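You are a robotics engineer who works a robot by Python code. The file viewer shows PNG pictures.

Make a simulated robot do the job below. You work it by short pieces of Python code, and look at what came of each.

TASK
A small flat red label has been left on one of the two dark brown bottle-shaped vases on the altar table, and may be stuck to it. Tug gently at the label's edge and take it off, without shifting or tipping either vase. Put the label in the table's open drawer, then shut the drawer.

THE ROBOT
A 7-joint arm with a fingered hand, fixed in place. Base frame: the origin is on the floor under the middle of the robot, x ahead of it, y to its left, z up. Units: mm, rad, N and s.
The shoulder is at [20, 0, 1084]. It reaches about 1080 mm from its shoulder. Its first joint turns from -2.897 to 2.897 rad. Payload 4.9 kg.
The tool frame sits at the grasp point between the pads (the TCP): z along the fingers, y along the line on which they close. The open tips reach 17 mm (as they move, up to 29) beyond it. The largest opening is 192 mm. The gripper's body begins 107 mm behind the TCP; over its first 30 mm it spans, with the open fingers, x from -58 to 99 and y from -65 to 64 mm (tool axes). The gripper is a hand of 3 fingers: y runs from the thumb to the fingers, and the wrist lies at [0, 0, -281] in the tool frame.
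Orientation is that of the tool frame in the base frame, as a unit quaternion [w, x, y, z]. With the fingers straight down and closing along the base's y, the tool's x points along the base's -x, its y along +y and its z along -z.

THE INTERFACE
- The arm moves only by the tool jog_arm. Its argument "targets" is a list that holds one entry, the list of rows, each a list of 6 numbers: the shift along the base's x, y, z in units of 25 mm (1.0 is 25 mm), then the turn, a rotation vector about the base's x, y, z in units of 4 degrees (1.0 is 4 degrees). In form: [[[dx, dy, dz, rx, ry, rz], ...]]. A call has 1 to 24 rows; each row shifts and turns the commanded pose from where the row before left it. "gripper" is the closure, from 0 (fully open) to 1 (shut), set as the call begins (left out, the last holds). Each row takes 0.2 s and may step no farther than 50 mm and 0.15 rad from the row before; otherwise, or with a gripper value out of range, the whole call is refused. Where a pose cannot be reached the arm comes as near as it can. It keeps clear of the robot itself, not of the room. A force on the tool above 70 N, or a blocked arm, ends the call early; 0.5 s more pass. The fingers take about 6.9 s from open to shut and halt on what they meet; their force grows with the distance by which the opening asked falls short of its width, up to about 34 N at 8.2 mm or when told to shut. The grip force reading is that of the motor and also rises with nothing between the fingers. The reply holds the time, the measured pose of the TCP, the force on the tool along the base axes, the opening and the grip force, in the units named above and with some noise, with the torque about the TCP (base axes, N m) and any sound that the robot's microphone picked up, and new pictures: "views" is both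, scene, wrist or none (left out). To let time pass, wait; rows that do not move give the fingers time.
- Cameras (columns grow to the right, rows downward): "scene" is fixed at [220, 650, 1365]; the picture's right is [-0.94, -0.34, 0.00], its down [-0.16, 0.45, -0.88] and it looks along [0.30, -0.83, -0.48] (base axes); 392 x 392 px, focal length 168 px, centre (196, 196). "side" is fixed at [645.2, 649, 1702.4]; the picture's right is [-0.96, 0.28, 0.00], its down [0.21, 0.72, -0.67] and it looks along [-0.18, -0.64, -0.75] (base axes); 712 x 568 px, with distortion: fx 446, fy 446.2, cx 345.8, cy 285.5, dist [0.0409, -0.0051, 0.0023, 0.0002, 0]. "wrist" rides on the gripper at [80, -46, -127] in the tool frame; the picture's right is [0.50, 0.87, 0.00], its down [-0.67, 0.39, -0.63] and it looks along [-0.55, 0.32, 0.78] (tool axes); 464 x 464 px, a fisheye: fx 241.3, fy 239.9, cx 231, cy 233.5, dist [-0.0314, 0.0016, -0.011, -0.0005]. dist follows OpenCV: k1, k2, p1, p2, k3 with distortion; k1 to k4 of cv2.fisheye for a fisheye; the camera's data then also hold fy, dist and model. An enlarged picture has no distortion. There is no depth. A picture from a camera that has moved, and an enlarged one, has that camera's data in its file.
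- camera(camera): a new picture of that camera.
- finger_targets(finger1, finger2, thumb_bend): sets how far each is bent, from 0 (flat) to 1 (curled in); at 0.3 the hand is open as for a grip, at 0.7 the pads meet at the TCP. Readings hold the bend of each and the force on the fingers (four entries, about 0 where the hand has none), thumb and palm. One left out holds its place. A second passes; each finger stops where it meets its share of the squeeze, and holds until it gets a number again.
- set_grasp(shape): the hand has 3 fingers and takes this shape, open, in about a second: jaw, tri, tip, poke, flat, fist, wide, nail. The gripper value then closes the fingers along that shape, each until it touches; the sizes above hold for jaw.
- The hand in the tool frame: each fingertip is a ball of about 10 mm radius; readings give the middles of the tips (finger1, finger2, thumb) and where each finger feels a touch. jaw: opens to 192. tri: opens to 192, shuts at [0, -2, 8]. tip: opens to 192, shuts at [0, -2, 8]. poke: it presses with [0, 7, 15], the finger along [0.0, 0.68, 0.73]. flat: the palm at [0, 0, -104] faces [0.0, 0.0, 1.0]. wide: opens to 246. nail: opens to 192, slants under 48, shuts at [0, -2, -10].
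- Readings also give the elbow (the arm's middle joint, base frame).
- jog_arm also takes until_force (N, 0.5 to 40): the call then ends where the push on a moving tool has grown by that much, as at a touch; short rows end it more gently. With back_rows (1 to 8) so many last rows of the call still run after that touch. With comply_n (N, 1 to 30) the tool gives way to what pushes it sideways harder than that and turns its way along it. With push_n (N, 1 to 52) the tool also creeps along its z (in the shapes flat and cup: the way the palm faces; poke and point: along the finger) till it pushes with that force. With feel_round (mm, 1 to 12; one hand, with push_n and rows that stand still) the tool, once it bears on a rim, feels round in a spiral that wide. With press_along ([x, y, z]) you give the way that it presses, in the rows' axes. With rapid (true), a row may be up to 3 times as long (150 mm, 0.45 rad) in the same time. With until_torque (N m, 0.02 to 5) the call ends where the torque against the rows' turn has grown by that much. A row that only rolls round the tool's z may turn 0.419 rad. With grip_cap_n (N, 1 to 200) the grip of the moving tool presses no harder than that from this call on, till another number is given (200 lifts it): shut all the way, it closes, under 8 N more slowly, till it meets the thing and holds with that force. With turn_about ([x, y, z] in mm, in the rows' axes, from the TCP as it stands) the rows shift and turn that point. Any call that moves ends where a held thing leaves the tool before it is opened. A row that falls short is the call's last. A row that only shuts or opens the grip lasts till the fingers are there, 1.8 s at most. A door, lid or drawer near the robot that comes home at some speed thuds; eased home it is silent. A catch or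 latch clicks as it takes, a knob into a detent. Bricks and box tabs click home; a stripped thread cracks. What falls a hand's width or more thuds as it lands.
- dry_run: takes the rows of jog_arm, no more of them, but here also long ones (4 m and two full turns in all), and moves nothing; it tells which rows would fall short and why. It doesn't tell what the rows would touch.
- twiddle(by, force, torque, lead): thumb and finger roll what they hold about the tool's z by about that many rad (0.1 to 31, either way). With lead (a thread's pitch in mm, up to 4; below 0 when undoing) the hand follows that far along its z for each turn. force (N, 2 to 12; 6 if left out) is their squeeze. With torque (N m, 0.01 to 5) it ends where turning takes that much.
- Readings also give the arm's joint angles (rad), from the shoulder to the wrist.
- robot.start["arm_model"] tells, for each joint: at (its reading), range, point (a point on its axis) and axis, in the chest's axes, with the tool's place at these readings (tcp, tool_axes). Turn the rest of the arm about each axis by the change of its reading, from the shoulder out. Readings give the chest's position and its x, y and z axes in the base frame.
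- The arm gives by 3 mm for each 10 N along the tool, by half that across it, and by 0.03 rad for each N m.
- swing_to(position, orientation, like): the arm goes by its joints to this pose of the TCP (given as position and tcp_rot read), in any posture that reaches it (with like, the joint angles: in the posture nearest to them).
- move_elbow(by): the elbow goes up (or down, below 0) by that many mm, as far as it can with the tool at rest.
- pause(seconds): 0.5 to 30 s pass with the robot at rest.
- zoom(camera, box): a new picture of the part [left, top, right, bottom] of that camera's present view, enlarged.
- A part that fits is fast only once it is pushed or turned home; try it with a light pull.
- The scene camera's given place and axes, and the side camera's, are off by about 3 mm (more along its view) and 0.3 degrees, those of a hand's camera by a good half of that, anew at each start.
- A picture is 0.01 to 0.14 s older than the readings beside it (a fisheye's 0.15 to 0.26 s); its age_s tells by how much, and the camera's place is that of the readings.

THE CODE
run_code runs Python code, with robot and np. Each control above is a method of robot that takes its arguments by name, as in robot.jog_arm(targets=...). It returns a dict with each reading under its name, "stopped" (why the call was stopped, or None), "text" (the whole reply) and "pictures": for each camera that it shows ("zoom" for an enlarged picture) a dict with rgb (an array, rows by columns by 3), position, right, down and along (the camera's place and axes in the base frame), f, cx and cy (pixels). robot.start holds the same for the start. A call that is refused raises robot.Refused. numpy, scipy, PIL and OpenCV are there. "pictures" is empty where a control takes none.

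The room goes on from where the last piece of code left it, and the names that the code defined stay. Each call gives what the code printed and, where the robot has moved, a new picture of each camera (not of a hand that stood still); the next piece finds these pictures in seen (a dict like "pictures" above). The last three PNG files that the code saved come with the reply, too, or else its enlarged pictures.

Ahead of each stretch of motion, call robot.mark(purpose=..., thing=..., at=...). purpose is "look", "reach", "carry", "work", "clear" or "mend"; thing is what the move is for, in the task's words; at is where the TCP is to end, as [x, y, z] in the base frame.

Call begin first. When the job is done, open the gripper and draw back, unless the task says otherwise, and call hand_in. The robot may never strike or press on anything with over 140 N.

Request:
begin()

```text
The code runs in /workdir/runs/start0.
time: 0.0
position: [437.9, 151.2, 1278.3]
tcp_rot: [0.0, 0.0, 1.0, 0.002]
ft_force: [0.3, -0.7, -0.4]
wrist_torque: [0.02, 0.02, -0.04]
gripper_width: 192.1
gripper_force: 0.1
shape: jaw
bend: [0.3, 0.3, 0.3]
finger forces: [0.1, 0.0, 0.0, 0.0, 0.0, 0.0]
fingertips: [[90.8, 52.7, 8.8], [-90.9, 53.1, 7.7], [0.0, -105.9, 7.5]]
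joint angles: [-0.499, -0.03, 0.017, 1.405, 0.002, 1.747, -1.072]
elbow: [46.8, 16.1, 1446.7]
chest position: [0.5, -0.0, 1083.4]
chest axes: [[1.0, 0.0002, 0.0], [-0.0002, 1.0, -0.0001], [0.0, 0.0001, 1.0]]
at 0 s; pictures: scene, wrist, side
```

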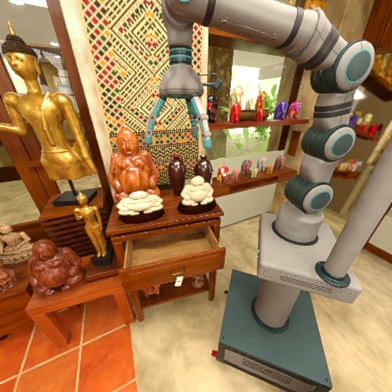

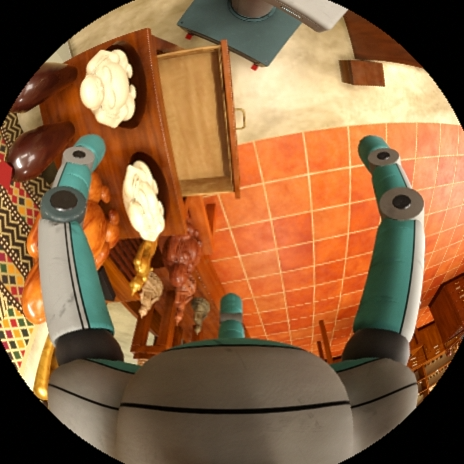

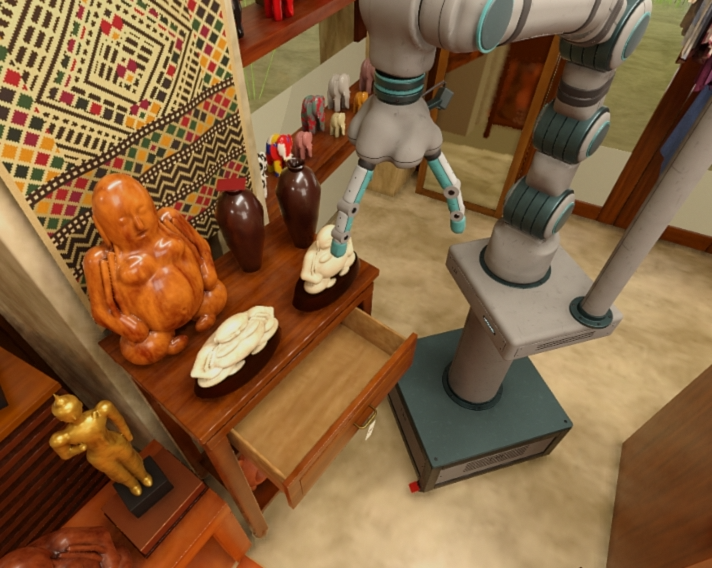

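```python
print(robot.start.keys())
print(robot.start['arm_model'])
for k,v in robot.start['pictures'].items():
    print(k,{a:b for a,b in v.items() if a!='rgb'})
z1=robot.zoom(camera='side',box=[190,150,290,250])
z2=robot.zoom(camera='scene',box=[150,130,220,200])
z3=robot.zoom(camera='wrist',box=[0,120,100,220])
for z in (z1,z2,z3): print(z['text'],{a:b for a,b in z['pictures']['zoom'].items() if a!='rgb'})
```

```text
dict_keys(['stopped', 'text', 'time', 'position', 'tcp_rot', 'ft_force', 'wrist_torque', 'gripper_width', 'gripper_force', 'shape', 'bend', 'finger forces', 'fingertips', 'joint angles', 'elbow', 'chest position', 'chest axes', 'pictures', 'arm_model'])
{'at': [-0.49882, -0.03019, 0.01745, 1.40499, 0.00209, 1.74655, -1.07181], 'range': [[-2.86234, 2.86234], [-1.46608, 2.05949], [-0.45379, 1.65806], [0.03491, 2.56563], [-2.86234, 2.86234], [-2.00713, 2.00713], [-3.00197, 3.00197]], 'point': [[20.0, 0.0, -173.2], [20.0, -0.1, 0.2], [15.2, -2.7, 181.0], [47.9, 15.2, 362.4], [158.2, 75.3, 425.3], [438.4, 150.2, 476.1], [438.5, 150.4, 406.1]], 'axis': [[0.0, 0.0001, -1.0], [-0.4784, 0.8781, 0.0], [-0.4784, 0.8781, 0.0], [-0.4784, 0.8781, 0.0], [0.8642, 0.4708, 0.1776], [-0.4787, 0.878, 0.0021], [0.0015, 0.0032, -1.0]], 'slides': [False, False, False, False, False, False, False], 'tcp': [438.9, 151.1, 194.9], 'tool_axes': [[-1.0, -0.0003, -0.0015], [-0.0003, 1.0, 0.0032], [0.0015, 0.0032, -1.0]]}
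scene {'position': array([ 220.,  650., 1365.]), 'right': array([-0.9416, -0.3367,  0.    ]), 'down': array([-0.1606,  0.4493, -0.8788]), 'along': array([ 0.2959, -0.8275, -0.4771]), 'f': 167.9, 'cx': 196.0, 'cy': 196.0, 'age_s': 0.113}
wrist {'position': array([ 359.1,  104.1, 1406.1]), 'right': array([-0.4998,  0.8662,  0.0022]), 'down': array([0.671 , 0.3856, 0.6333]), 'along': array([ 0.5476,  0.318 , -0.7739]), 'f': 241.3, 'cx': 231.0, 'cy': 233.5, 'fy': 239.9, 'dist': array([-0.0314,  0.0016, -0.011 , -0.0005]), 'model': 'fisheye', 'age_s': 0.26}
side {'position': array([ 645.2,  649. , 1702.4]), 'right': array([-0.9612,  0.276 ,  0.    ]), 'down': array([ 0.2056,  0.7162, -0.6669]), 'along': array([-0.1841, -0.641 , -0.7451]), 'f': 446.0, 'cx': 345.8, 'cy': 285.5, 'fy': 446.2, 'dist': array([ 0.0409, -0.0051,  0.0023,  0.0002,  0.    ]), 'model': 'radial', 'age_s': 0.087}
5.73 times; it has an f, cx and cy of its own {'position': array([ 645.2,  649. , 1702.4]), 'right': array([-0.9612,  0.276 ,  0.    ]), 'down': array([ 0.2056,  0.7162, -0.6669]), 'along': array([-0.1841, -0.641 , -0.7451]), 'f': 2554.5, 'cx': 959.3, 'cy': 773.8, 'age_s': 0.087}
5.60 times; it has an f, cx and cy of its own {'position': array([ 220.,  650., 1365.]), 'right': array([-0.9416, -0.3367,  0.    ]), 'down': array([-0.1606,  0.4493, -0.8788]), 'along': array([ 0.2959, -0.8275, -0.4771]), 'f': 940.1, 'cx': 257.6, 'cy': 369.6, 'age_s': 0.113}
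0.92 times; it has an f, cx and cy of its own {'position': array([ 359.1,  104.1, 1406.1]), 'right': array([-0.4998,  0.8662,  0.0022]), 'down': array([0.671 , 0.3856, 0.6333]), 'along': array([ 0.5476,  0.318 , -0.7739]), 'f': 223.0, 'cx': 477.9, 'cy': 477.9, 'age_s': 0.26}
at 0 s; pictures: 002_zoom.png, 003_zoom.png, 004_zoom.png
```

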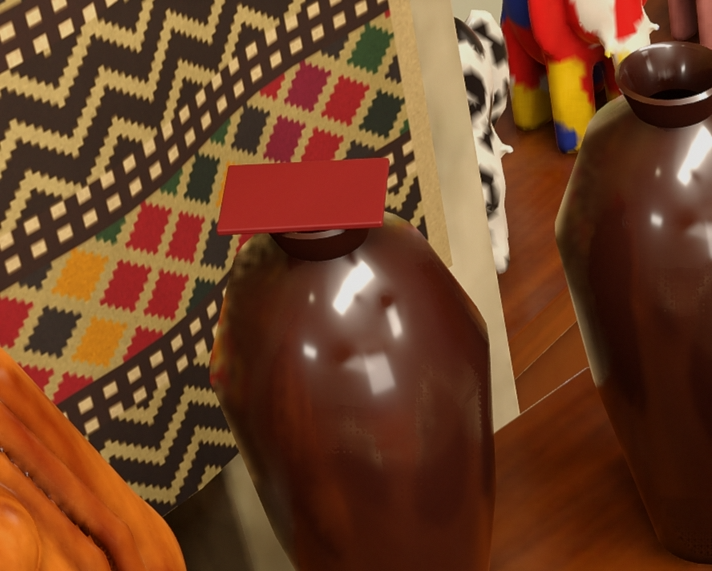

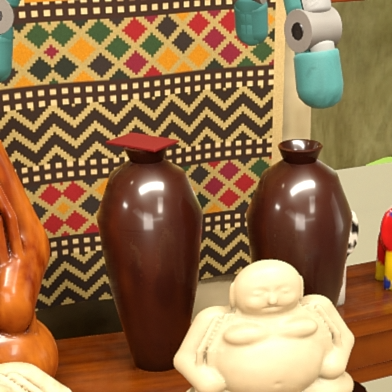

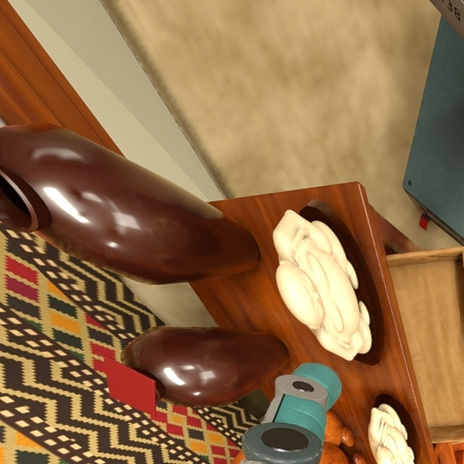

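```python
import cv2
from PIL import Image
from scipy.spatial.transform import Rotation as Rot
np.set_printoptions(precision=3,suppress=True)
def ray(c,u,v):
    fy=c.get('fy',c['f'])
    K=np.array([[c['f'],0,c['cx']],[0,fy,c['cy']],[0,0,1.]])
    p=np.array([[[u,v]]],float)
    if c.get('model')=='fisheye':
        x,y=(u-c['cx'])/c['f'],(v-c['cy'])/fy
        rd=np.hypot(x,y); k=c['dist']; th=rd
        for _ in range(30):
            th-= (th*(1+k[0]*th**2+k[1]*th**4+k[2]*th**6+k[3]*th**8)-rd)/(1+3*k[0]*th**2+5*k[1]*th**4+7*k[2]*th**6+9*k[3]*th**8)
        s=np.sin(th)/max(rd,1e-9)
        d=x*s*c['right']+y*s*c['down']+np.cos(th)*c['along']
        return np.array(c['position']),d/np.linalg.norm(d)
    elif 'dist' in c: x,y=cv2.undistortPoints(p,K,np.array(c['dist']))[0,0]
    else: x,y=(u-c['cx'])/c['f'],(v-c['cy'])/fy
    d=x*c['right']+y*c['down']+c['along']
    return np.array(c['position']),d/np.linalg.norm(d)
def proj(c,P):
    P=np.atleast_2d(P)-c['position']
    X,Y,Z=P@c['right'],P@c['down'],P@c['along']
    fy=c.get('fy',c['f'])
    if c.get('model')=='fisheye':
        r=np.hypot(X,Y);th=np.arctan2(r,Z);k=c['dist']
        td=th*(1+k[0]*th**2+k[1]*th**4+k[2]*th**6+k[3]*th**8)
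        x,y=X/r*td,Y/r*td
    else:
        x,y=X/Z,Y/Z
        if 'dist' in c:
            k1,k2,p1,p2,k3=c['dist'];r2=x*x+y*y;s=1+k1*r2+k2*r2**2+k3*r2**3
            x,y=x*s+2*p1*x*y+p2*(r2+2*x*x),y*s+p1*(r2+2*y*y)+2*p2*x*y
    return np.c_[x*c['f']+c['cx'],y*fy+c['cy']]
def tri(*obs):
    A=np.zeros((3,3));b=np.zeros(3);rs=[]
    for c,u,v in obs:
        o,d=ray(c,u,v);M=np.eye(3)-np.outer(d,d);A+=M;b+=M@o;rs.append((o,M))
    P=np.linalg.solve(A,b)
    return P,np.array([np.linalg.norm(M@(P-o)) for o,M in rs])
def onz(c,u,v,z):
    o,d=ray(c,u,v);return o+d*(z-o[2])/d[2]
def Z(cam,box): return robot.zoom(camera=cam,box=box)['pictures']['zoom']
S0=robot.start['pictures']
a=Z('side',[210,168,255,204]);b=Z('scene',[163,143,187,167]);c=Z('wrist',[0,155,40,195])
for z in (a,b,c): print({k:v for k,v in z.items() if k!='rgb'})
```

```text
{'position': array([ 645.2,  649. , 1702.4]), 'right': array([-0.961,  0.276,  0.   ]), 'down': array([ 0.206,  0.716, -0.667]), 'along': array([-0.184, -0.641, -0.745]), 'f': 7054.9, 'cx': 2141.7, 'cy': 1854.9, 'age_s': 0.087}
{'position': array([ 220.,  650., 1365.]), 'right': array([-0.942, -0.337,  0.   ]), 'down': array([-0.161,  0.449, -0.879]), 'along': array([ 0.296, -0.828, -0.477]), 'f': 2686.1, 'cx': 532.0, 'cy': 852.0, 'age_s': 0.113}
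{'position': array([ 359.1,  104.1, 1406.1]), 'right': array([-0.5  ,  0.866,  0.002]), 'down': array([0.671, 0.386, 0.633]), 'along': array([ 0.548,  0.318, -0.774]), 'f': 721.2, 'cx': 1233.5, 'cy': 520.6, 'age_s': 0.26}
at 0 s; pictures: 005_zoom.png, 006_zoom.png, 007_zoom.png
```

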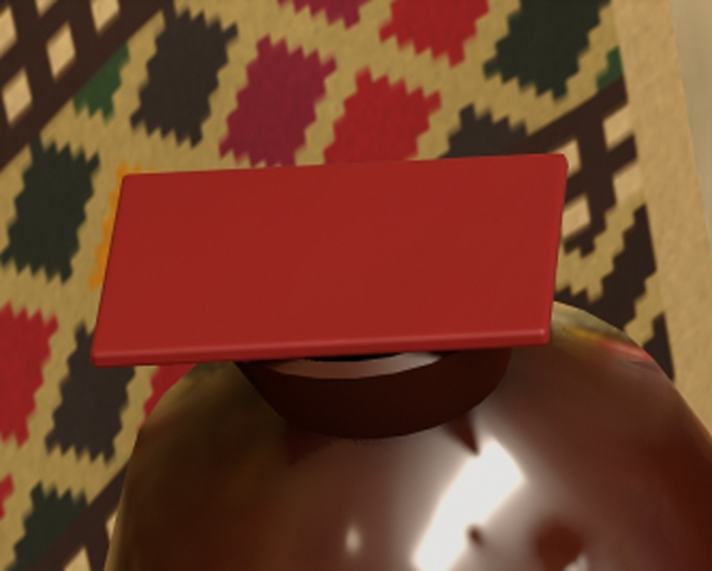

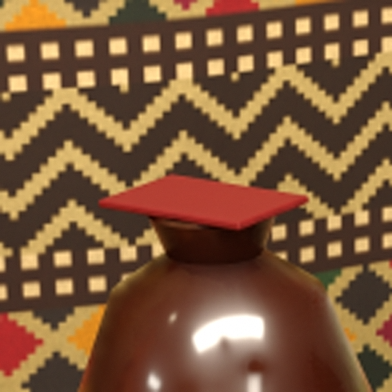

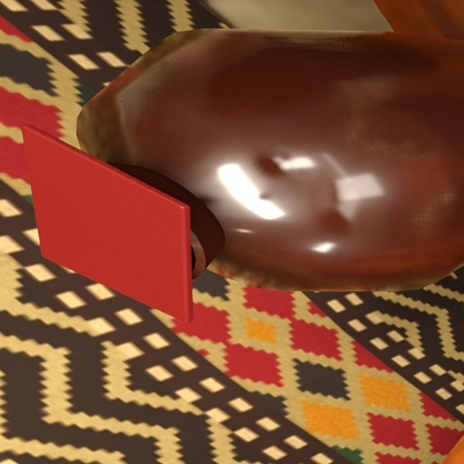

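```python
L={}
for n,o in dict(NL=((92,356),(99,202),(186,321)),NR=((549,333),(240,223),(186,208)),FR=((567,154),(309,197),(22,125)),FL=((124,175),(173,175),(41,256))).items():
    P,e=tri((a,*o[0]),(b,*o[1]),(c,*o[2]));L[n]=P;print(n,P,e, tri((a,*o[0]),(b,*o[1]))[0])
for p,q in (('NL','NR'),('NR','FR'),('FR','FL'),('FL','NL')):
    d=L[q]-L[p];print(p,q,np.linalg.norm(d),np.degrees(np.arctan2(d[1],d[0])))
d1=Z('side',[190,280,450,520]);d2=Z('scene',[100,190,240,330]);d3=Z('wrist',[110,20,290,230])
```

```text
NL [ 698.143 -220.081 1105.423] [3.386 1.929 4.299] [ 696.166 -213.459 1106.288]
NR [ 635.256 -205.718 1106.779] [3.172 1.128 3.784] [ 633.74  -200.262 1107.383]
FR [ 627.206 -248.999 1106.299] [3.231 1.639 4.073] [ 625.76  -242.801 1106.974]
FL [ 689.437 -262.096 1106.074] [3.321 1.599 4.378] [ 687.727 -256.357 1106.335]
NL NR 64.52116487252759 167.13485217166297
NR FR 44.02530654912406 -100.53586714427784
FR FL 63.594971278324685 -11.885173611500822
FL NL 42.91238054869366 78.29341234697097
at 0 s; pictures: 008_zoom.png, 009_zoom.png, 010_zoom.png
```

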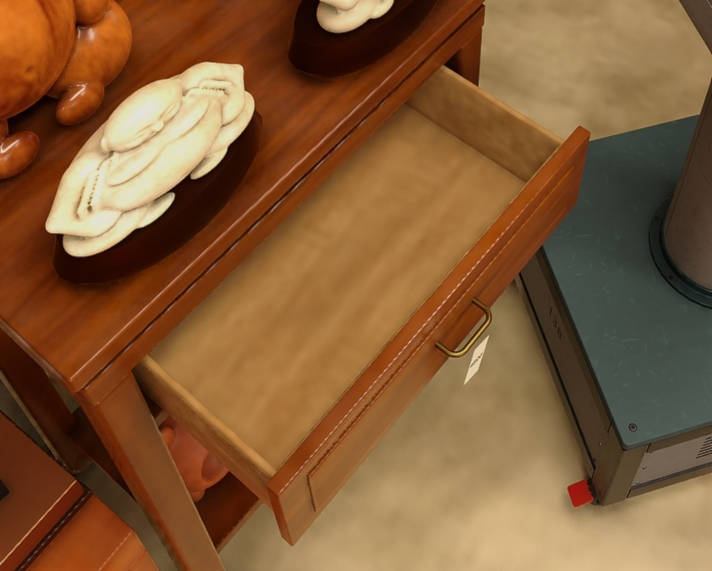

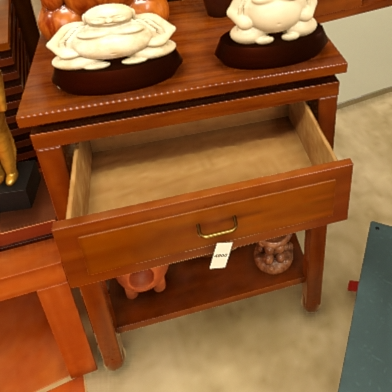

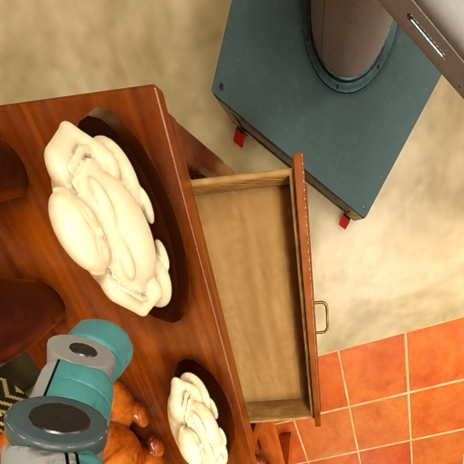

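```python
def T(n,*o):
    P,e=tri(*o);print(n,P.round(1),e.round(1));return P
dR=T('front top right outer',(d1,590,133),(d2,353,164),(d3,303,153))
dL=T('front top left outer',(d1,277,493),(d2,52,230),(d3,320,425))
T('front top right inner',(d1,579,126),(d2,349,159),(d3,293,154))
T('front top left inner',(d1,267,485),(d2,52,222))
T('front bottom left',(d1,292,546),(d2,70,288))
T('front bottom right',(d1,577,205),(d2,347,219))
T('table top FL',(d1,75,386),(d2,17,121))
T('table top FR',(d2,346,65),(d3,157,86),(S0['side'],379,269))
T('handle L',(d1,437,344),(d2,198,225),(d3,316,333))
T('handle R',(d1,474,301),(d2,235,216),(d3,315,302))
T('handle mid',(d1,474,337),(d2,218,234),(d3,327,317))
T('floor right corner',(d1,526,181),(d3,290,185))
e1=Z('side',[60,130,380,390]);e2=Z('scene',[95,110,235,250]);e3=Z('wrist',[0,40,200,340])
```

```text
front top right outer [282.   51.  759.4] [2.3 1.7 0.9]
front top left outer [677.4 323.7 756.6] [2.2 0.8 2.8]
front top right inner [290.2  38.3 757.2] [2.1 1.  1.3]
front top left inner [681.8 317.3 762.8] [0.4 0.4]
front bottom left [675.2 328.  620.2] [0.3 0.3]
front bottom right [281.9  56.9 625.8] [3.1 3.1]
table top FL [815.4 224.3 841.8] [0.6 0.6]
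table top FR [ 333.  -121.6  843.6] [2.4 1.1 1.5]
handle L [501.7 208.7 702.1] [3.  1.5 3.7]
handle R [451.2 174.7 702.6] [3.  2.4 1.9]
handle mid [463.4 212.5 701.5] [1.7 0.9 1.6]
floor right corner [328.1  35.6 656.1] [11.4 11.4]
at 0 s; pictures: 011_zoom.png, 012_zoom.png, 013_zoom.png
```

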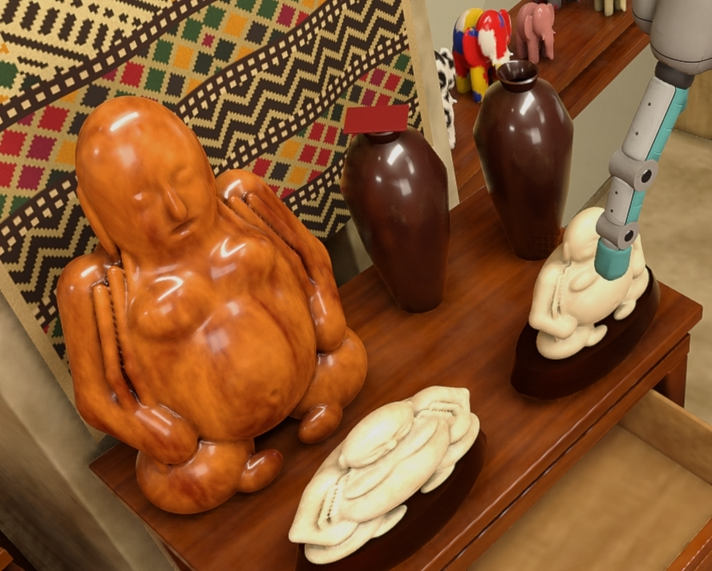

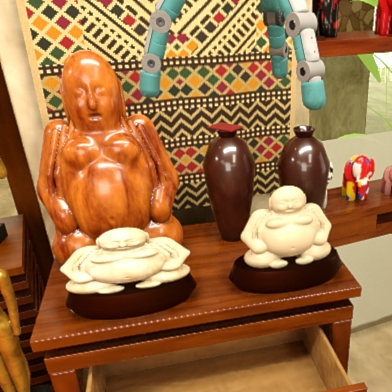

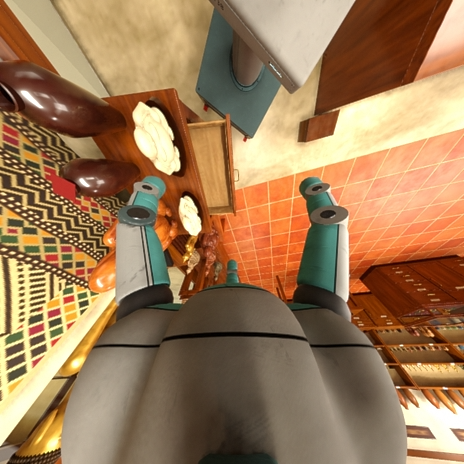

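```python
T('vase2 mouth',(e1,516,70),(e2,304,129))
T('white head top',(e1,592,212),(e2,287,186))
T('orange head top',(e1,120,103),(e2,84,52))
T('orange nose',(e1,180,214),(e2,95,107))
T('orange shoulder',(e1,237,174),(e2,138,117))
T('orange knee',(e1,355,365),(e2,177,232))
T('white low head',(e1,378,428),(e2,120,232))
print('table back left',onz(e1,89,466,842))
print('vase base front',onz(e1,420,312,842),onz(e2,232,241,842))
print('wall-ish',onz(e1,365,268,842))
# vase rim, near side
for p in ((238,362),(290,377),(350,380),(420,370),(470,352)): print(onz(a,*p,1103.5))
f1=Z('side',[275,150,320,186]);f2=Z('scene',[192,143,216,167])
f3=Z('side',[200,165,290,280])
```

```text
vase2 mouth [ 505.5 -281.  1102.6] [0.5 0.5]
white head top [ 473.3  -83.5 1055.1] [1.5 1.5]
orange head top [ 843.3  -64.6 1264.7] [3. 3.]
orange nose [ 828.3  -44.5 1172.2] [0.9 0.9]
orange shoulder [ 791.2 -119.6 1143.1] [3.2 3.2]
orange knee [ 733.9 -101.   900.4] [9.8 9.8]
white low head [ 713.8   82.5 1000.9] [0.6 0.6]
table back left [1028.362  -78.823  842.   ]
vase base front [ 661.253 -206.571  842.   ] [ 655.492 -216.337  842.   ]
wall-ish [ 717.116 -302.101  842.   ]
[ 676.697 -210.745 1103.5  ]
[ 670.047 -205.213 1103.5  ]
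[ 662.038 -202.191 1103.5  ]
[ 652.331 -201.815 1103.5  ]
[ 645.064 -204.087 1103.5  ]
at 0 s; pictures: 014_zoom.png, 015_zoom.png, 016_zoom.png
```

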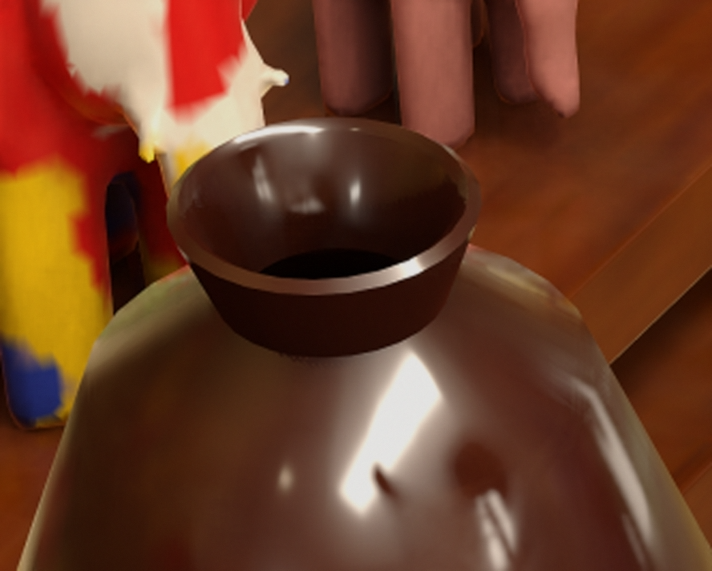

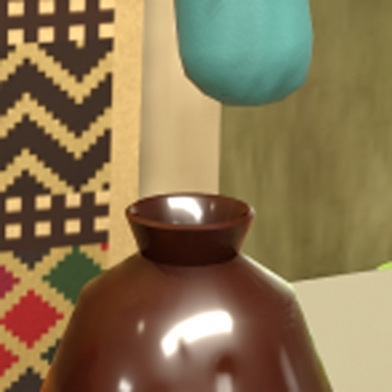

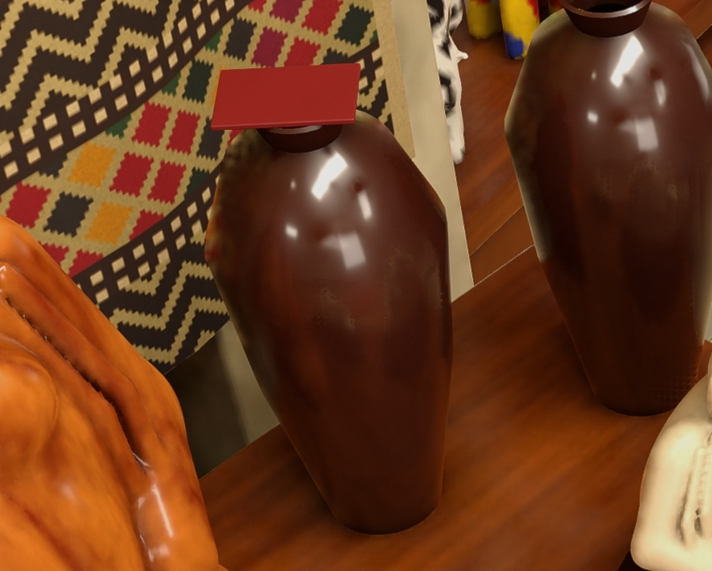

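```python
from scipy.optimize import least_squares
g1=Z('side',[315,195,385,265]);g2=Z('side',[425,175,495,245]);g3=Z('scene',[140,100,220,160])
```

```text
at 0 s; pictures: 017_zoom.png, 018_zoom.png, 019_zoom.png
```

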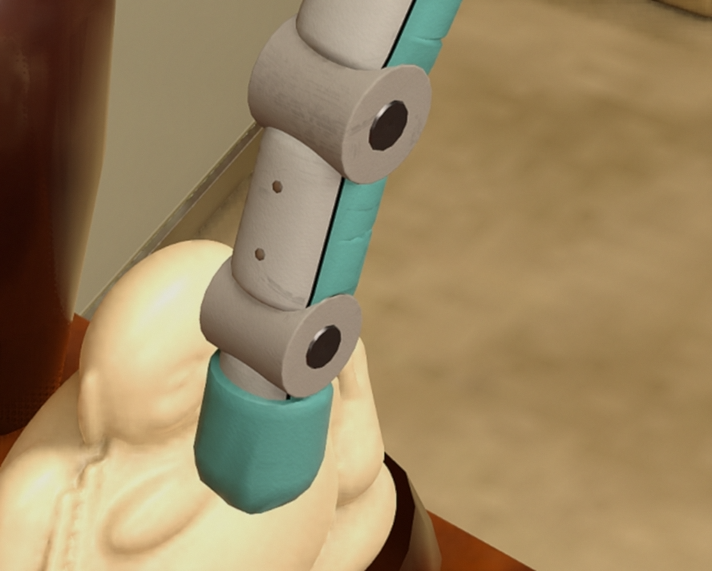

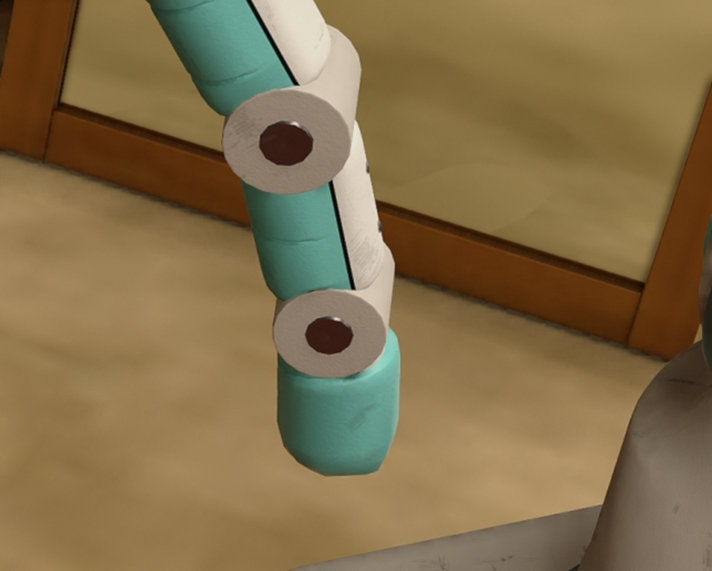

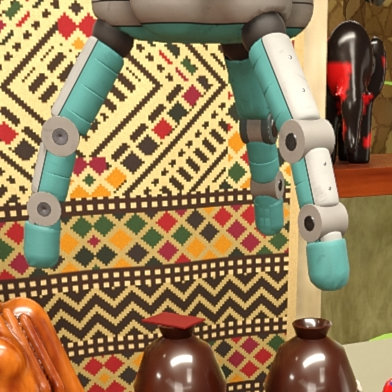

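```python
h1=Z('side',[110,20,290,200]);h2=Z('scene',[155,115,210,170]);h3=Z('wrist',[50,120,120,190])
```

```text
at 0 s; pictures: 020_zoom.png, 021_zoom.png, 022_zoom.png
```

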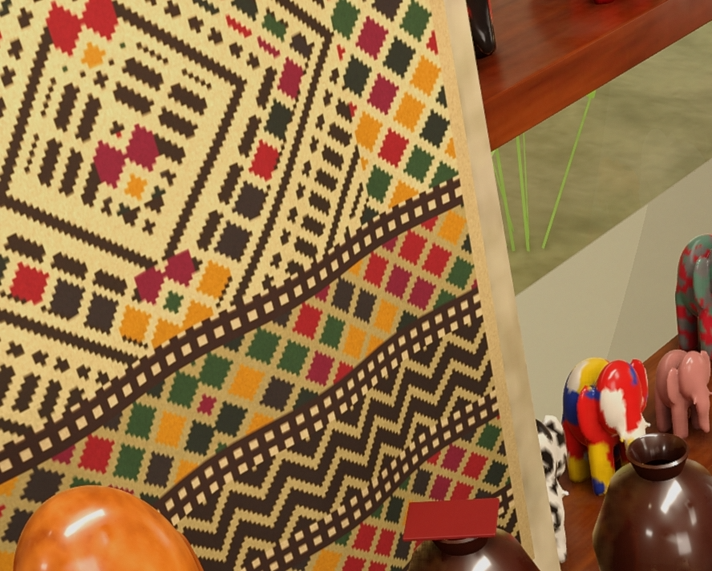

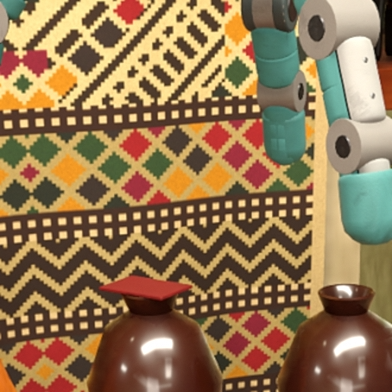

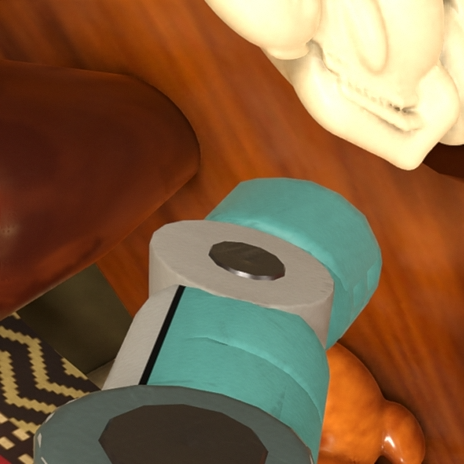

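```python
n=np.array([-0.575,0.818,0]);t=np.array([0.818,0.575,0])
for o in (((h1,246,382),(h2,90,196)),((h1,308,320),(h2,175,141)),((h1,462,190),(h2,316,104)),((h1,478,300),(h2,312,203)),((h1,497,405),(h2,310,294))):
    P=T('wall',*o);print((P-np.array([658,-226,0]))@n)
for k,p in dict(NL=(92,356),NR=(549,333),FR=(567,154),FL=(124,175)).items(): print(k,onz(a,*p,1106.7))
def circ(C,r,z): 
    th=np.linspace(0,2*np.pi,100);return np.c_[C[0]+r*np.cos(th),C[1]+r*np.sin(th),np.full(100,z)]
def draw(c,Ps,name,sc=1):
    im=cv2.resize(np.ascontiguousarray(c['rgb']),None,fx=sc,fy=sc,interpolation=cv2.INTER_CUBIC)
    for P in Ps:
        q=proj(c,P)*sc
        if len(q)==1: cv2.circle(im,tuple(q[0].round().astype(int)),3,(0,255,0),1)
        else: cv2.polylines(im,[(q*16).round().astype(np.int32)],False,(0,255,0),1,cv2.LINE_AA,4)
    Image.fromarray(im).save(name)
pts=np.array([onz(f1,*p,1104) for p in ((167,215),(190,263),(240,287),(310,295),(390,283),(450,252),(480,195),(450,148),(380,121),(320,117),(240,133),(190,168))])
r=least_squares(lambda x:np.hypot(pts[:,0]-x[0],pts[:,1]-x[1])-x[2],[505,-280,23]);print(r.x,r.fun)
rr=r.x[2]
pts=np.array([onz(a,*p,1104) for p in ((243,362),(290,376),(350,379),(420,369),(468,351))])
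r=least_squares(lambda x:np.hypot(pts[:,0]-x[0],pts[:,1]-x[1])-rr,[658,-226]);print(r.x,r.fun)
V=r.x
draw(a,[circ(V,rr,1104)],'o1.png');draw(b,[circ(V,rr,1104)],'o2.png',2)
```

```text
wall [ 787.3 -377.9 1145.5] [2.6 2.6]
-198.5939481965579
wall [ 726.  -413.9 1181.5] [12.8 12.8]
-192.77907252099757
wall [ 603.1 -487.4 1219.3] [0.2 0.2]
-182.2856429990672
wall [ 606.8 -490.7 1128.6] [0.6 0.6]
-187.13762920689825
wall [ 606.7 -482.6 1039.6] [1.1 1.1]
-180.35531174834176
NL [ 696.023 -213.196 1106.7  ]
NR [ 633.851 -200.913 1106.7  ]
FR [ 625.704 -243.333 1106.7  ]
FL [ 687.717 -255.755 1106.7  ]
[ 504.5   -275.612   23.817] [-0.396  0.414  0.393 -0.009 -0.126 -0.229 -0.106  0.061  0.098  0.248
  0.296 -0.644]
[ 657.043 -224.673] [ 0.254 -0.037 -0.328 -0.004  0.228]
at 0 s; pictures: o1.png, o2.png
```

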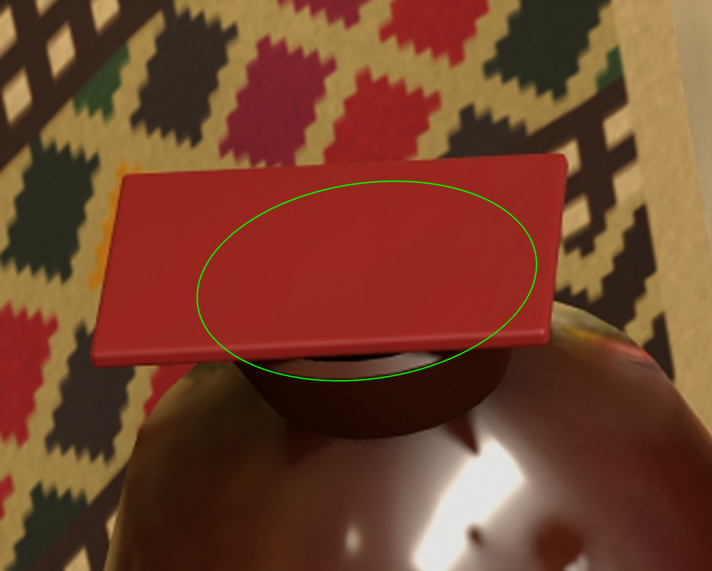

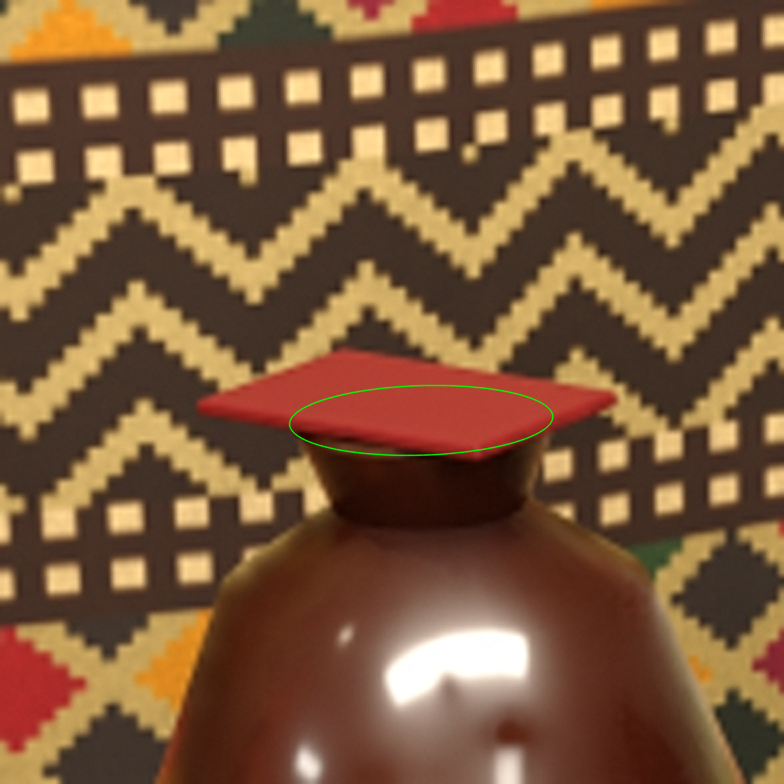

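```python
def Rq(q): return Rot.from_quat([q[1],q[2],q[3],q[0]])
def Rdown(yaw_deg):
    y=np.array([np.cos(np.radians(yaw_deg)),np.sin(np.radians(yaw_deg)),0]);z=np.array([0,0,-1.])
    return Rot.from_matrix(np.c_[np.cross(y,z),y,z])
def rows_from(Ps,Rs):
    return [[*map(float,(Ps[i+1]-Ps[i])/25),*map(float,np.degrees((Rs[i+1]*Rs[i].inv()).as_rotvec())/4)] for i in range(len(Ps)-1)]
def bez(ctrl,s):
    c=[np.array(p,float) for p in ctrl]
    while len(c)>1: c=[(1-s)*c[i]+s*c[i+1] for i in range(len(c)-1)]
    return c[0]
def path(ctrl,R0,R1,N,r0=0,r1=1):
    ss=(1-np.cos(np.pi*np.arange(N+1)/N))/2
    rv=(R1*R0.inv()).as_rotvec()
    Ps=[bez(ctrl,s) for s in ss];Rs=[Rot.from_rotvec(rv*np.clip((s-r0)/(r1-r0),0,1))*R0 for s in ss]
    return Ps,Rs
st=robot.start
P0=np.array(st['position']);R0=Rq(st['tcp_rot'])
Rg=Rdown(-19.5)
Ps,Rs=path([P0,[560,-60,1278],[657,-225,1250],[657,-225,1170]],R0,Rg,22,0,0.95)
rows=rows_from(Ps,Rs)
print(np.abs(np.array(rows)).max(0))
print(robot.dry_run(targets=[rows])['text'])
```

```text
[0.787 1.351 0.412 0.003 0.004 2.05 ]
every row is in reach
fingertips at the last pose, as now bent (base frame): [[738.0, -157.0, 1162.0], [678.0, -328.0, 1162.0], [558.0, -190.0, 1162.0]]
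at 0 s; pictures: scene, wrist, side
```

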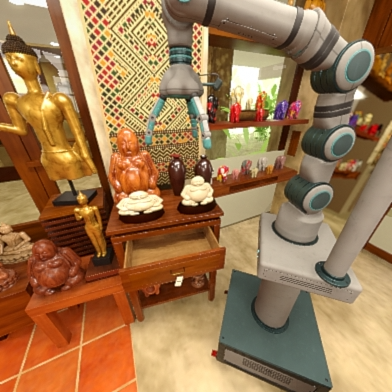

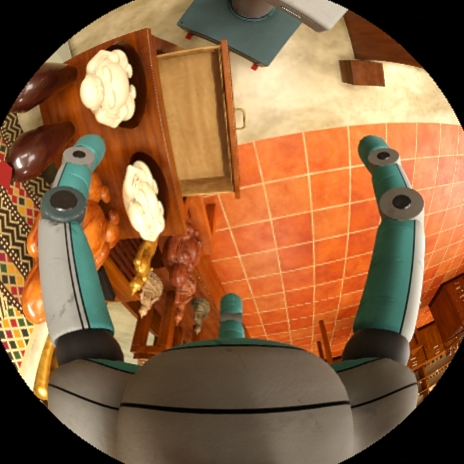

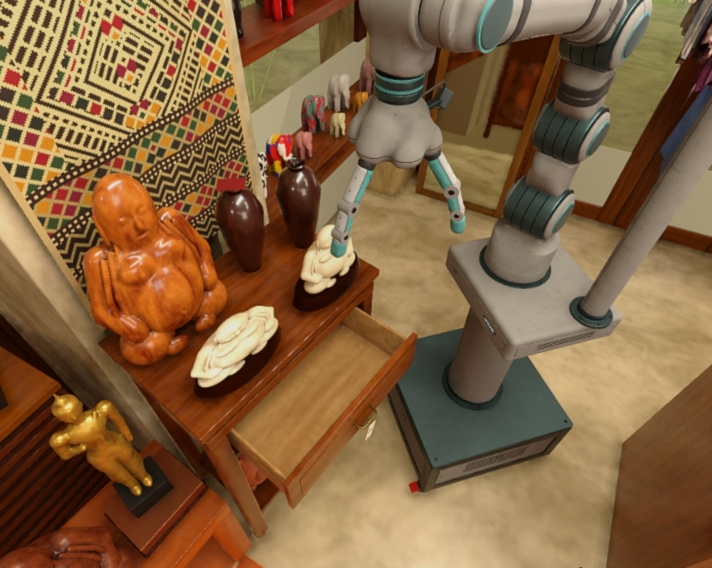

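```python
ref_side=robot.zoom(camera='side',box=[205,150,335,280])['pictures']['zoom']
ref_scene=z2['pictures']['zoom']
robot.mark(purpose='reach',thing='red label',at=[657,-225,1170])
r=robot.jog_arm(targets=[rows],gripper=0.62)
print(r['text'])
Pc=Ps[-1].copy();Rc=Rg
i1=Z('side',[195,135,275,205]);i2=Z('scene',[158,130,192,164]);i3=Z('wrist',[130,130,300,300])
```

```text
time: 4.8
position: [658.0, -225.4, 1169.3]
tcp_rot: [0.001, 0.817, 0.576, -0.002]
ft_force: [0.2, 0.0, -0.9]
wrist_torque: [-0.02, -0.01, 0.01]
gripper_width: 71.8
gripper_force: 0.0
shape: jaw
bend: [0.55, 0.55, 0.55]
finger forces: [0.1, 0.1, 0.0, 0.1, 0.1, 0.0]
fingertips: [[38.5, 23.1, 7.4], [-40.9, 23.3, 7.7], [-0.2, -46.2, 7.9]]
joint angles: [0.236, 0.731, -0.035, 0.682, -0.005, 1.763, 0.105]
elbow: [282.3, -59.3, 1335.1]
joints allow a turn about the tool's z of: [2.793, -2.967]
chest position: [0.6, -0.1, 1083.4]
chest axes: [[1.0, 0.0002, -0.0001], [-0.0002, 1.0, 0.0], [0.0001, 0.0, 1.0]]
at 5 s; pictures: scene, wrist, side, 027_zoom.png, 028_zoom.png, 029_zoom.png
```

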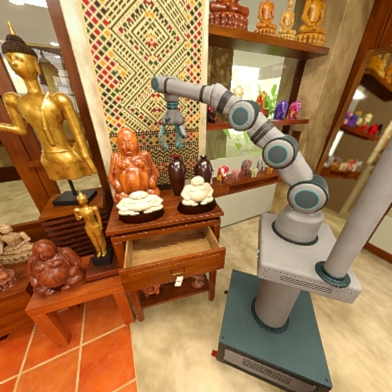

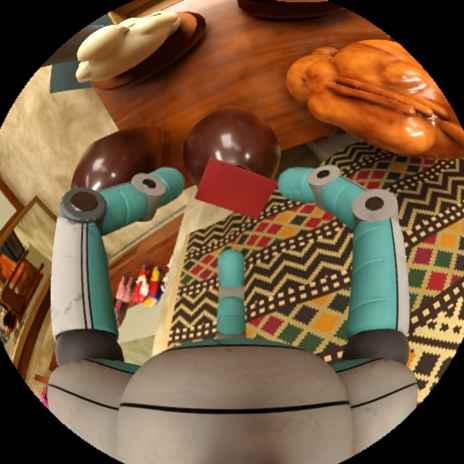

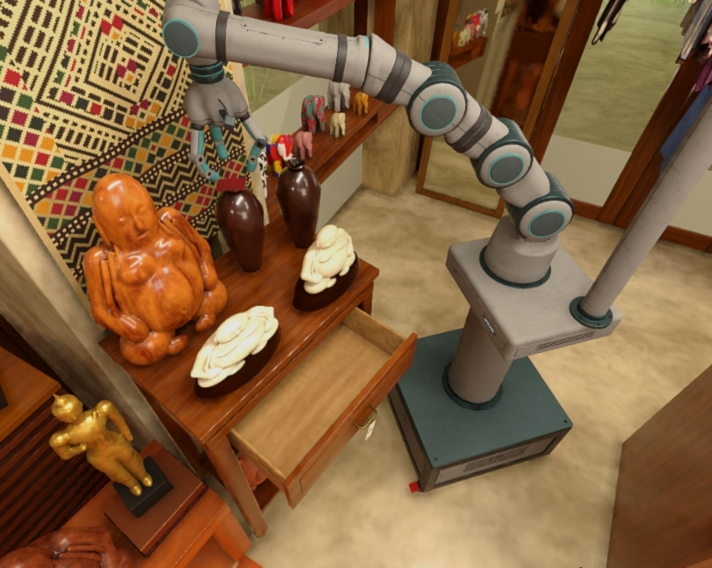

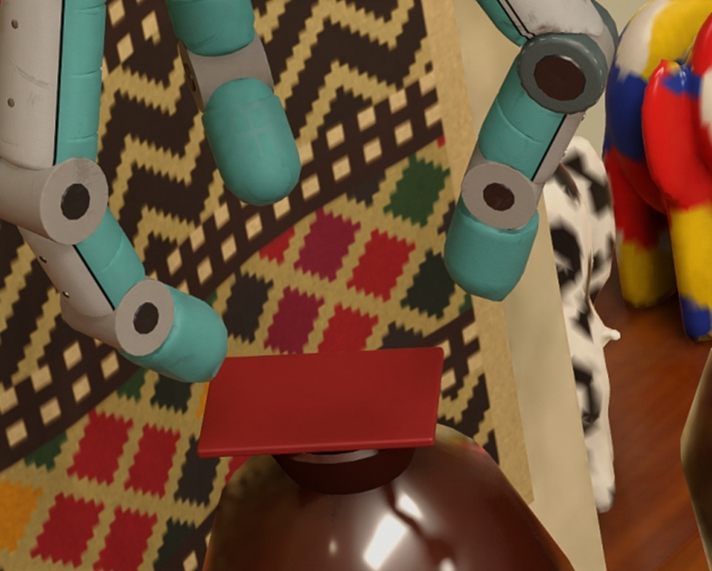

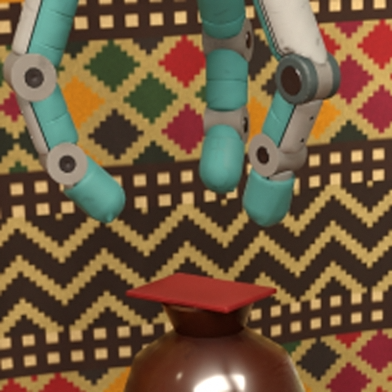

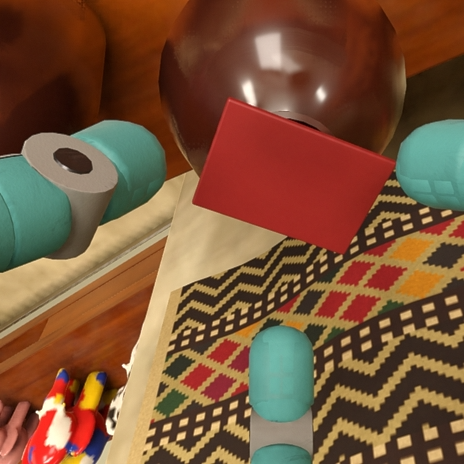

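```python
def tips(r): return np.array(r['position'])+Rq(r['tcp_rot']).apply(np.array(r['fingertips']))
tt=np.array([[39.8,23,7.7],[-39.8,23,7.7],[0,-46,7.7]])
Pm=np.array([657.6,-225.2,1169.6])
tp=Pm+Rg.apply(tt);print(tp,tips(r))
def ballc(c,P,rad=10):
    d=P-c['position'];d/=np.linalg.norm(d);u=np.cross(d,[0,0,1.]);u/=np.linalg.norm(u);v=np.cross(d,u)
    th=np.linspace(0,2*np.pi,60);return P+rad*(np.outer(np.cos(th),u)+np.outer(np.sin(th),v))
L1=np.array([onz(a,*p,1106.7) for p in ((92,356),(549,333),(567,154),(124,175),(92,356))])
print({k:v for k,v in i3.items() if k!='rgb'})
for c_,nm,sc in ((i1,'o1.png',1.5),(i2,'o2.png',2.5),(i3,'o3.png',2)):
    draw(c_,[ballc(c_,P) for P in tp]+[L1],nm,sc)
for k,o in dict(NL=((92,356),(99,202),(396,164)),NR=((549,333),(240,223),(229,99)),FR=((567,154),(309,197),(192,204)),FL=((124,175),(173,175),(345,254))).items():
    T(k,(a,*o[0]),(b,*o[1]),(i3,*o[2]));print('   ',onz(i3,*o[2],1106.7))
```

```text
[[ 692.566 -195.36  1161.9  ]
 [ 665.995 -270.395 1161.9  ]
 [ 614.238 -209.845 1161.9  ]] [[ 692.676 -196.928 1161.714]
 [ 666.189 -271.781 1161.765]
 [ 614.401 -210.098 1161.432]]
{'position': array([ 639.9, -132.7, 1296.2]), 'right': array([ 0.983,  0.182, -0.005]), 'down': array([ 0.144, -0.76 ,  0.634]), 'along': array([ 0.111, -0.624, -0.773]), 'f': 575.8, 'cx': 279.9, 'cy': 287.7, 'age_s': 0.233}
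NL [ 698.3 -220.5 1103.6] [2.5 1.8 1.8]
    [ 697.93  -221.039 1106.7  ]
NR [ 635.4 -207.4 1104.6] [2.5 1.8 1.7]
    [ 635.528 -208.339 1106.7  ]
FR [ 627.1 -250.3 1104.5] [2.5 2.  2.2]
    [ 626.835 -251.409 1106.7  ]
FL [ 689.7 -263.  1104.2] [2.5 1.3 1.9]
    [ 689.951 -263.4   1106.7  ]
at 5 s; pictures: o1.png, o2.png, o3.png
```

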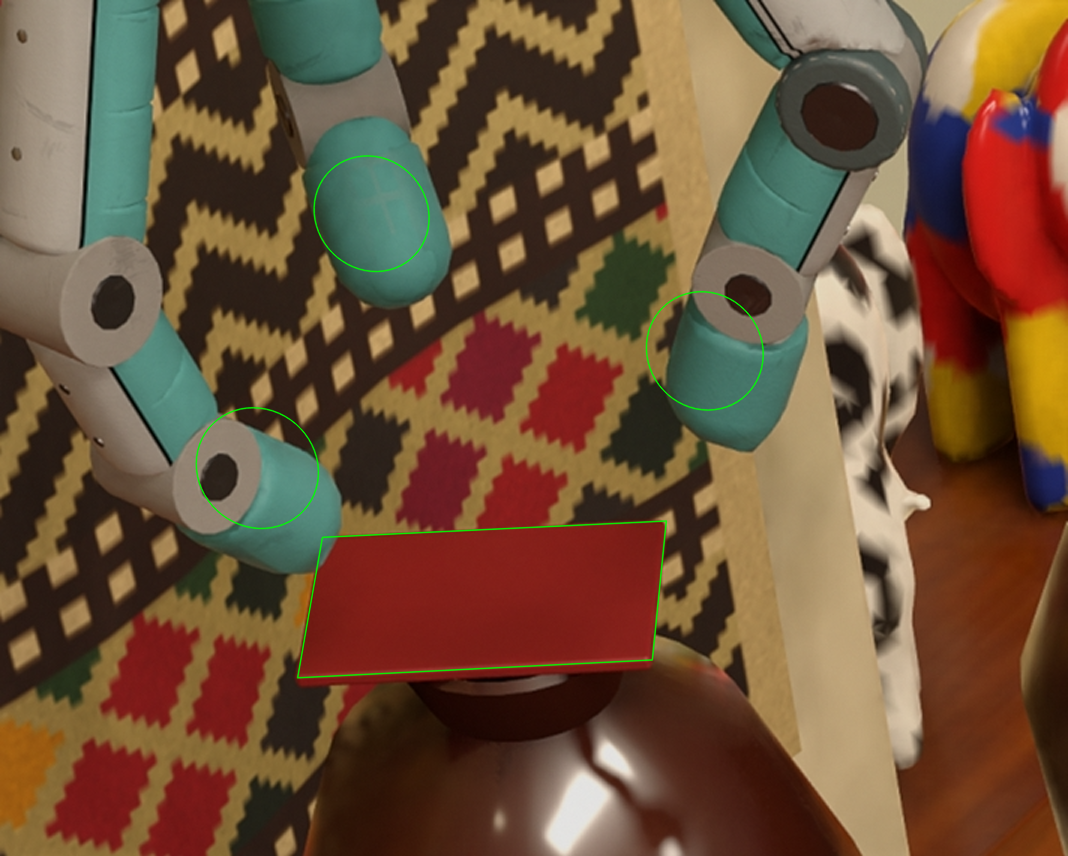

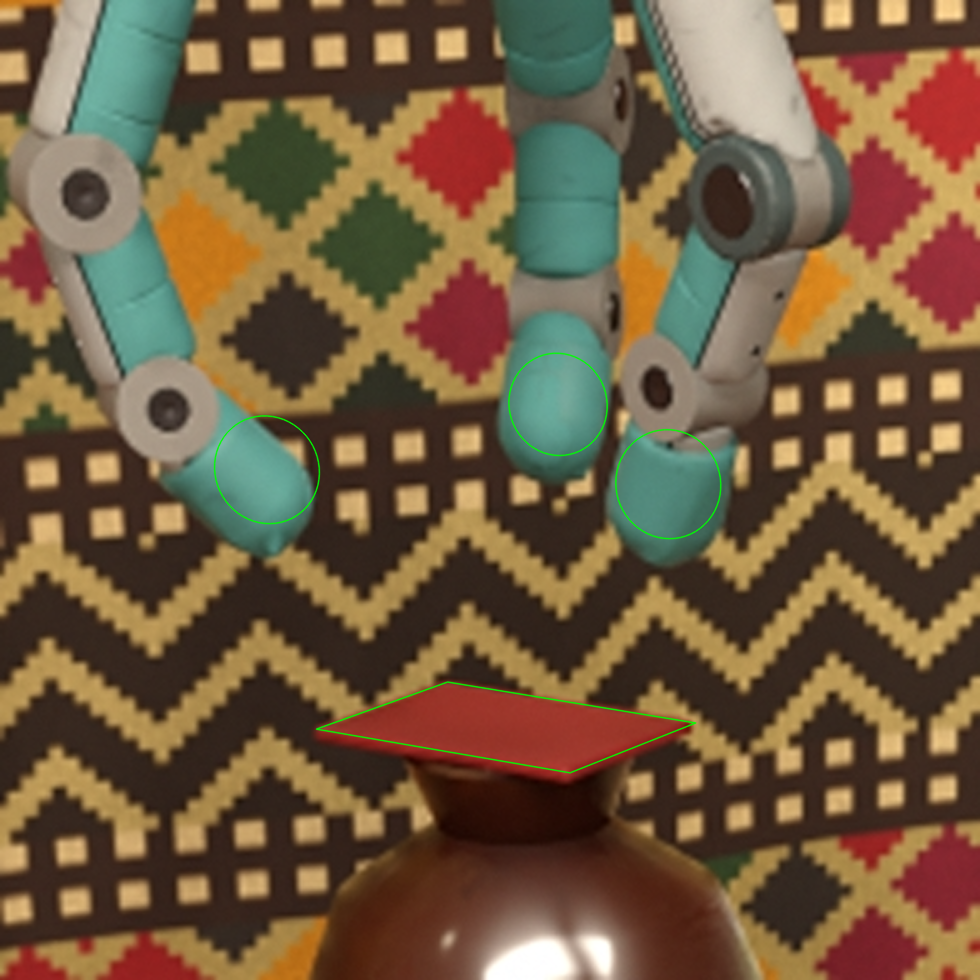

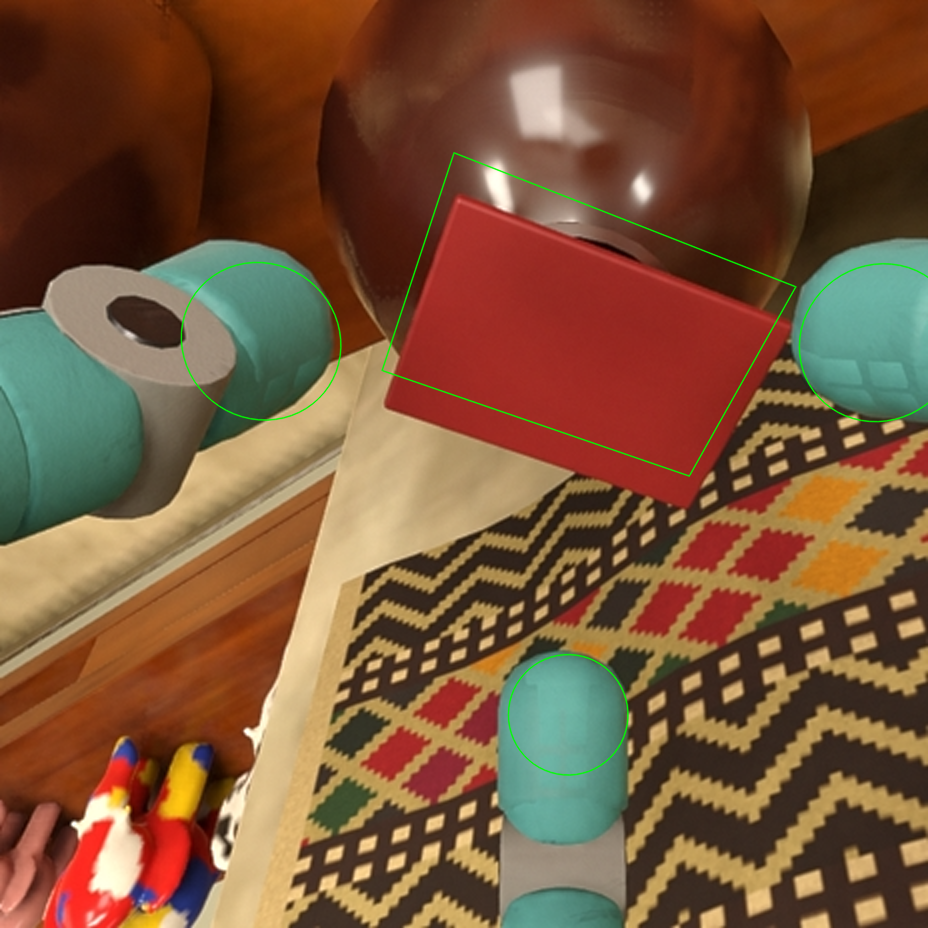

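```python
j1=Z('wrist',[55,160,175,235]);j2=Z('wrist',[295,155,405,235]);j3=Z('scene',[160,130,190,160])
for j in (j1,j2,i3,seen['wrist']): print(j['position'],j['along'].round(4),j['right'].round(4))
print(robot.camera(camera='wrist')['text'])
Image.fromarray(j1['rgb']).save('o1.png');Image.fromarray(j2['rgb']).save('o2.png');Image.fromarray(j3['rgb']).resize((784,784),Image.BICUBIC).save('o3.png')
```

```text
[ 639.9 -132.7 1296.2] [ 0.111 -0.624 -0.773] [ 0.983  0.182 -0.005]
[ 639.9 -132.7 1296.2] [ 0.111 -0.624 -0.773] [ 0.983  0.182 -0.005]
[ 639.9 -132.7 1296.2] [ 0.111 -0.624 -0.773] [ 0.983  0.182 -0.005]
[ 639.9 -132.7 1296.2] [ 0.111 -0.624 -0.773] [ 0.983  0.182 -0.005]
taken
at 5 s; pictures: o1.png, o2.png, o3.png
```

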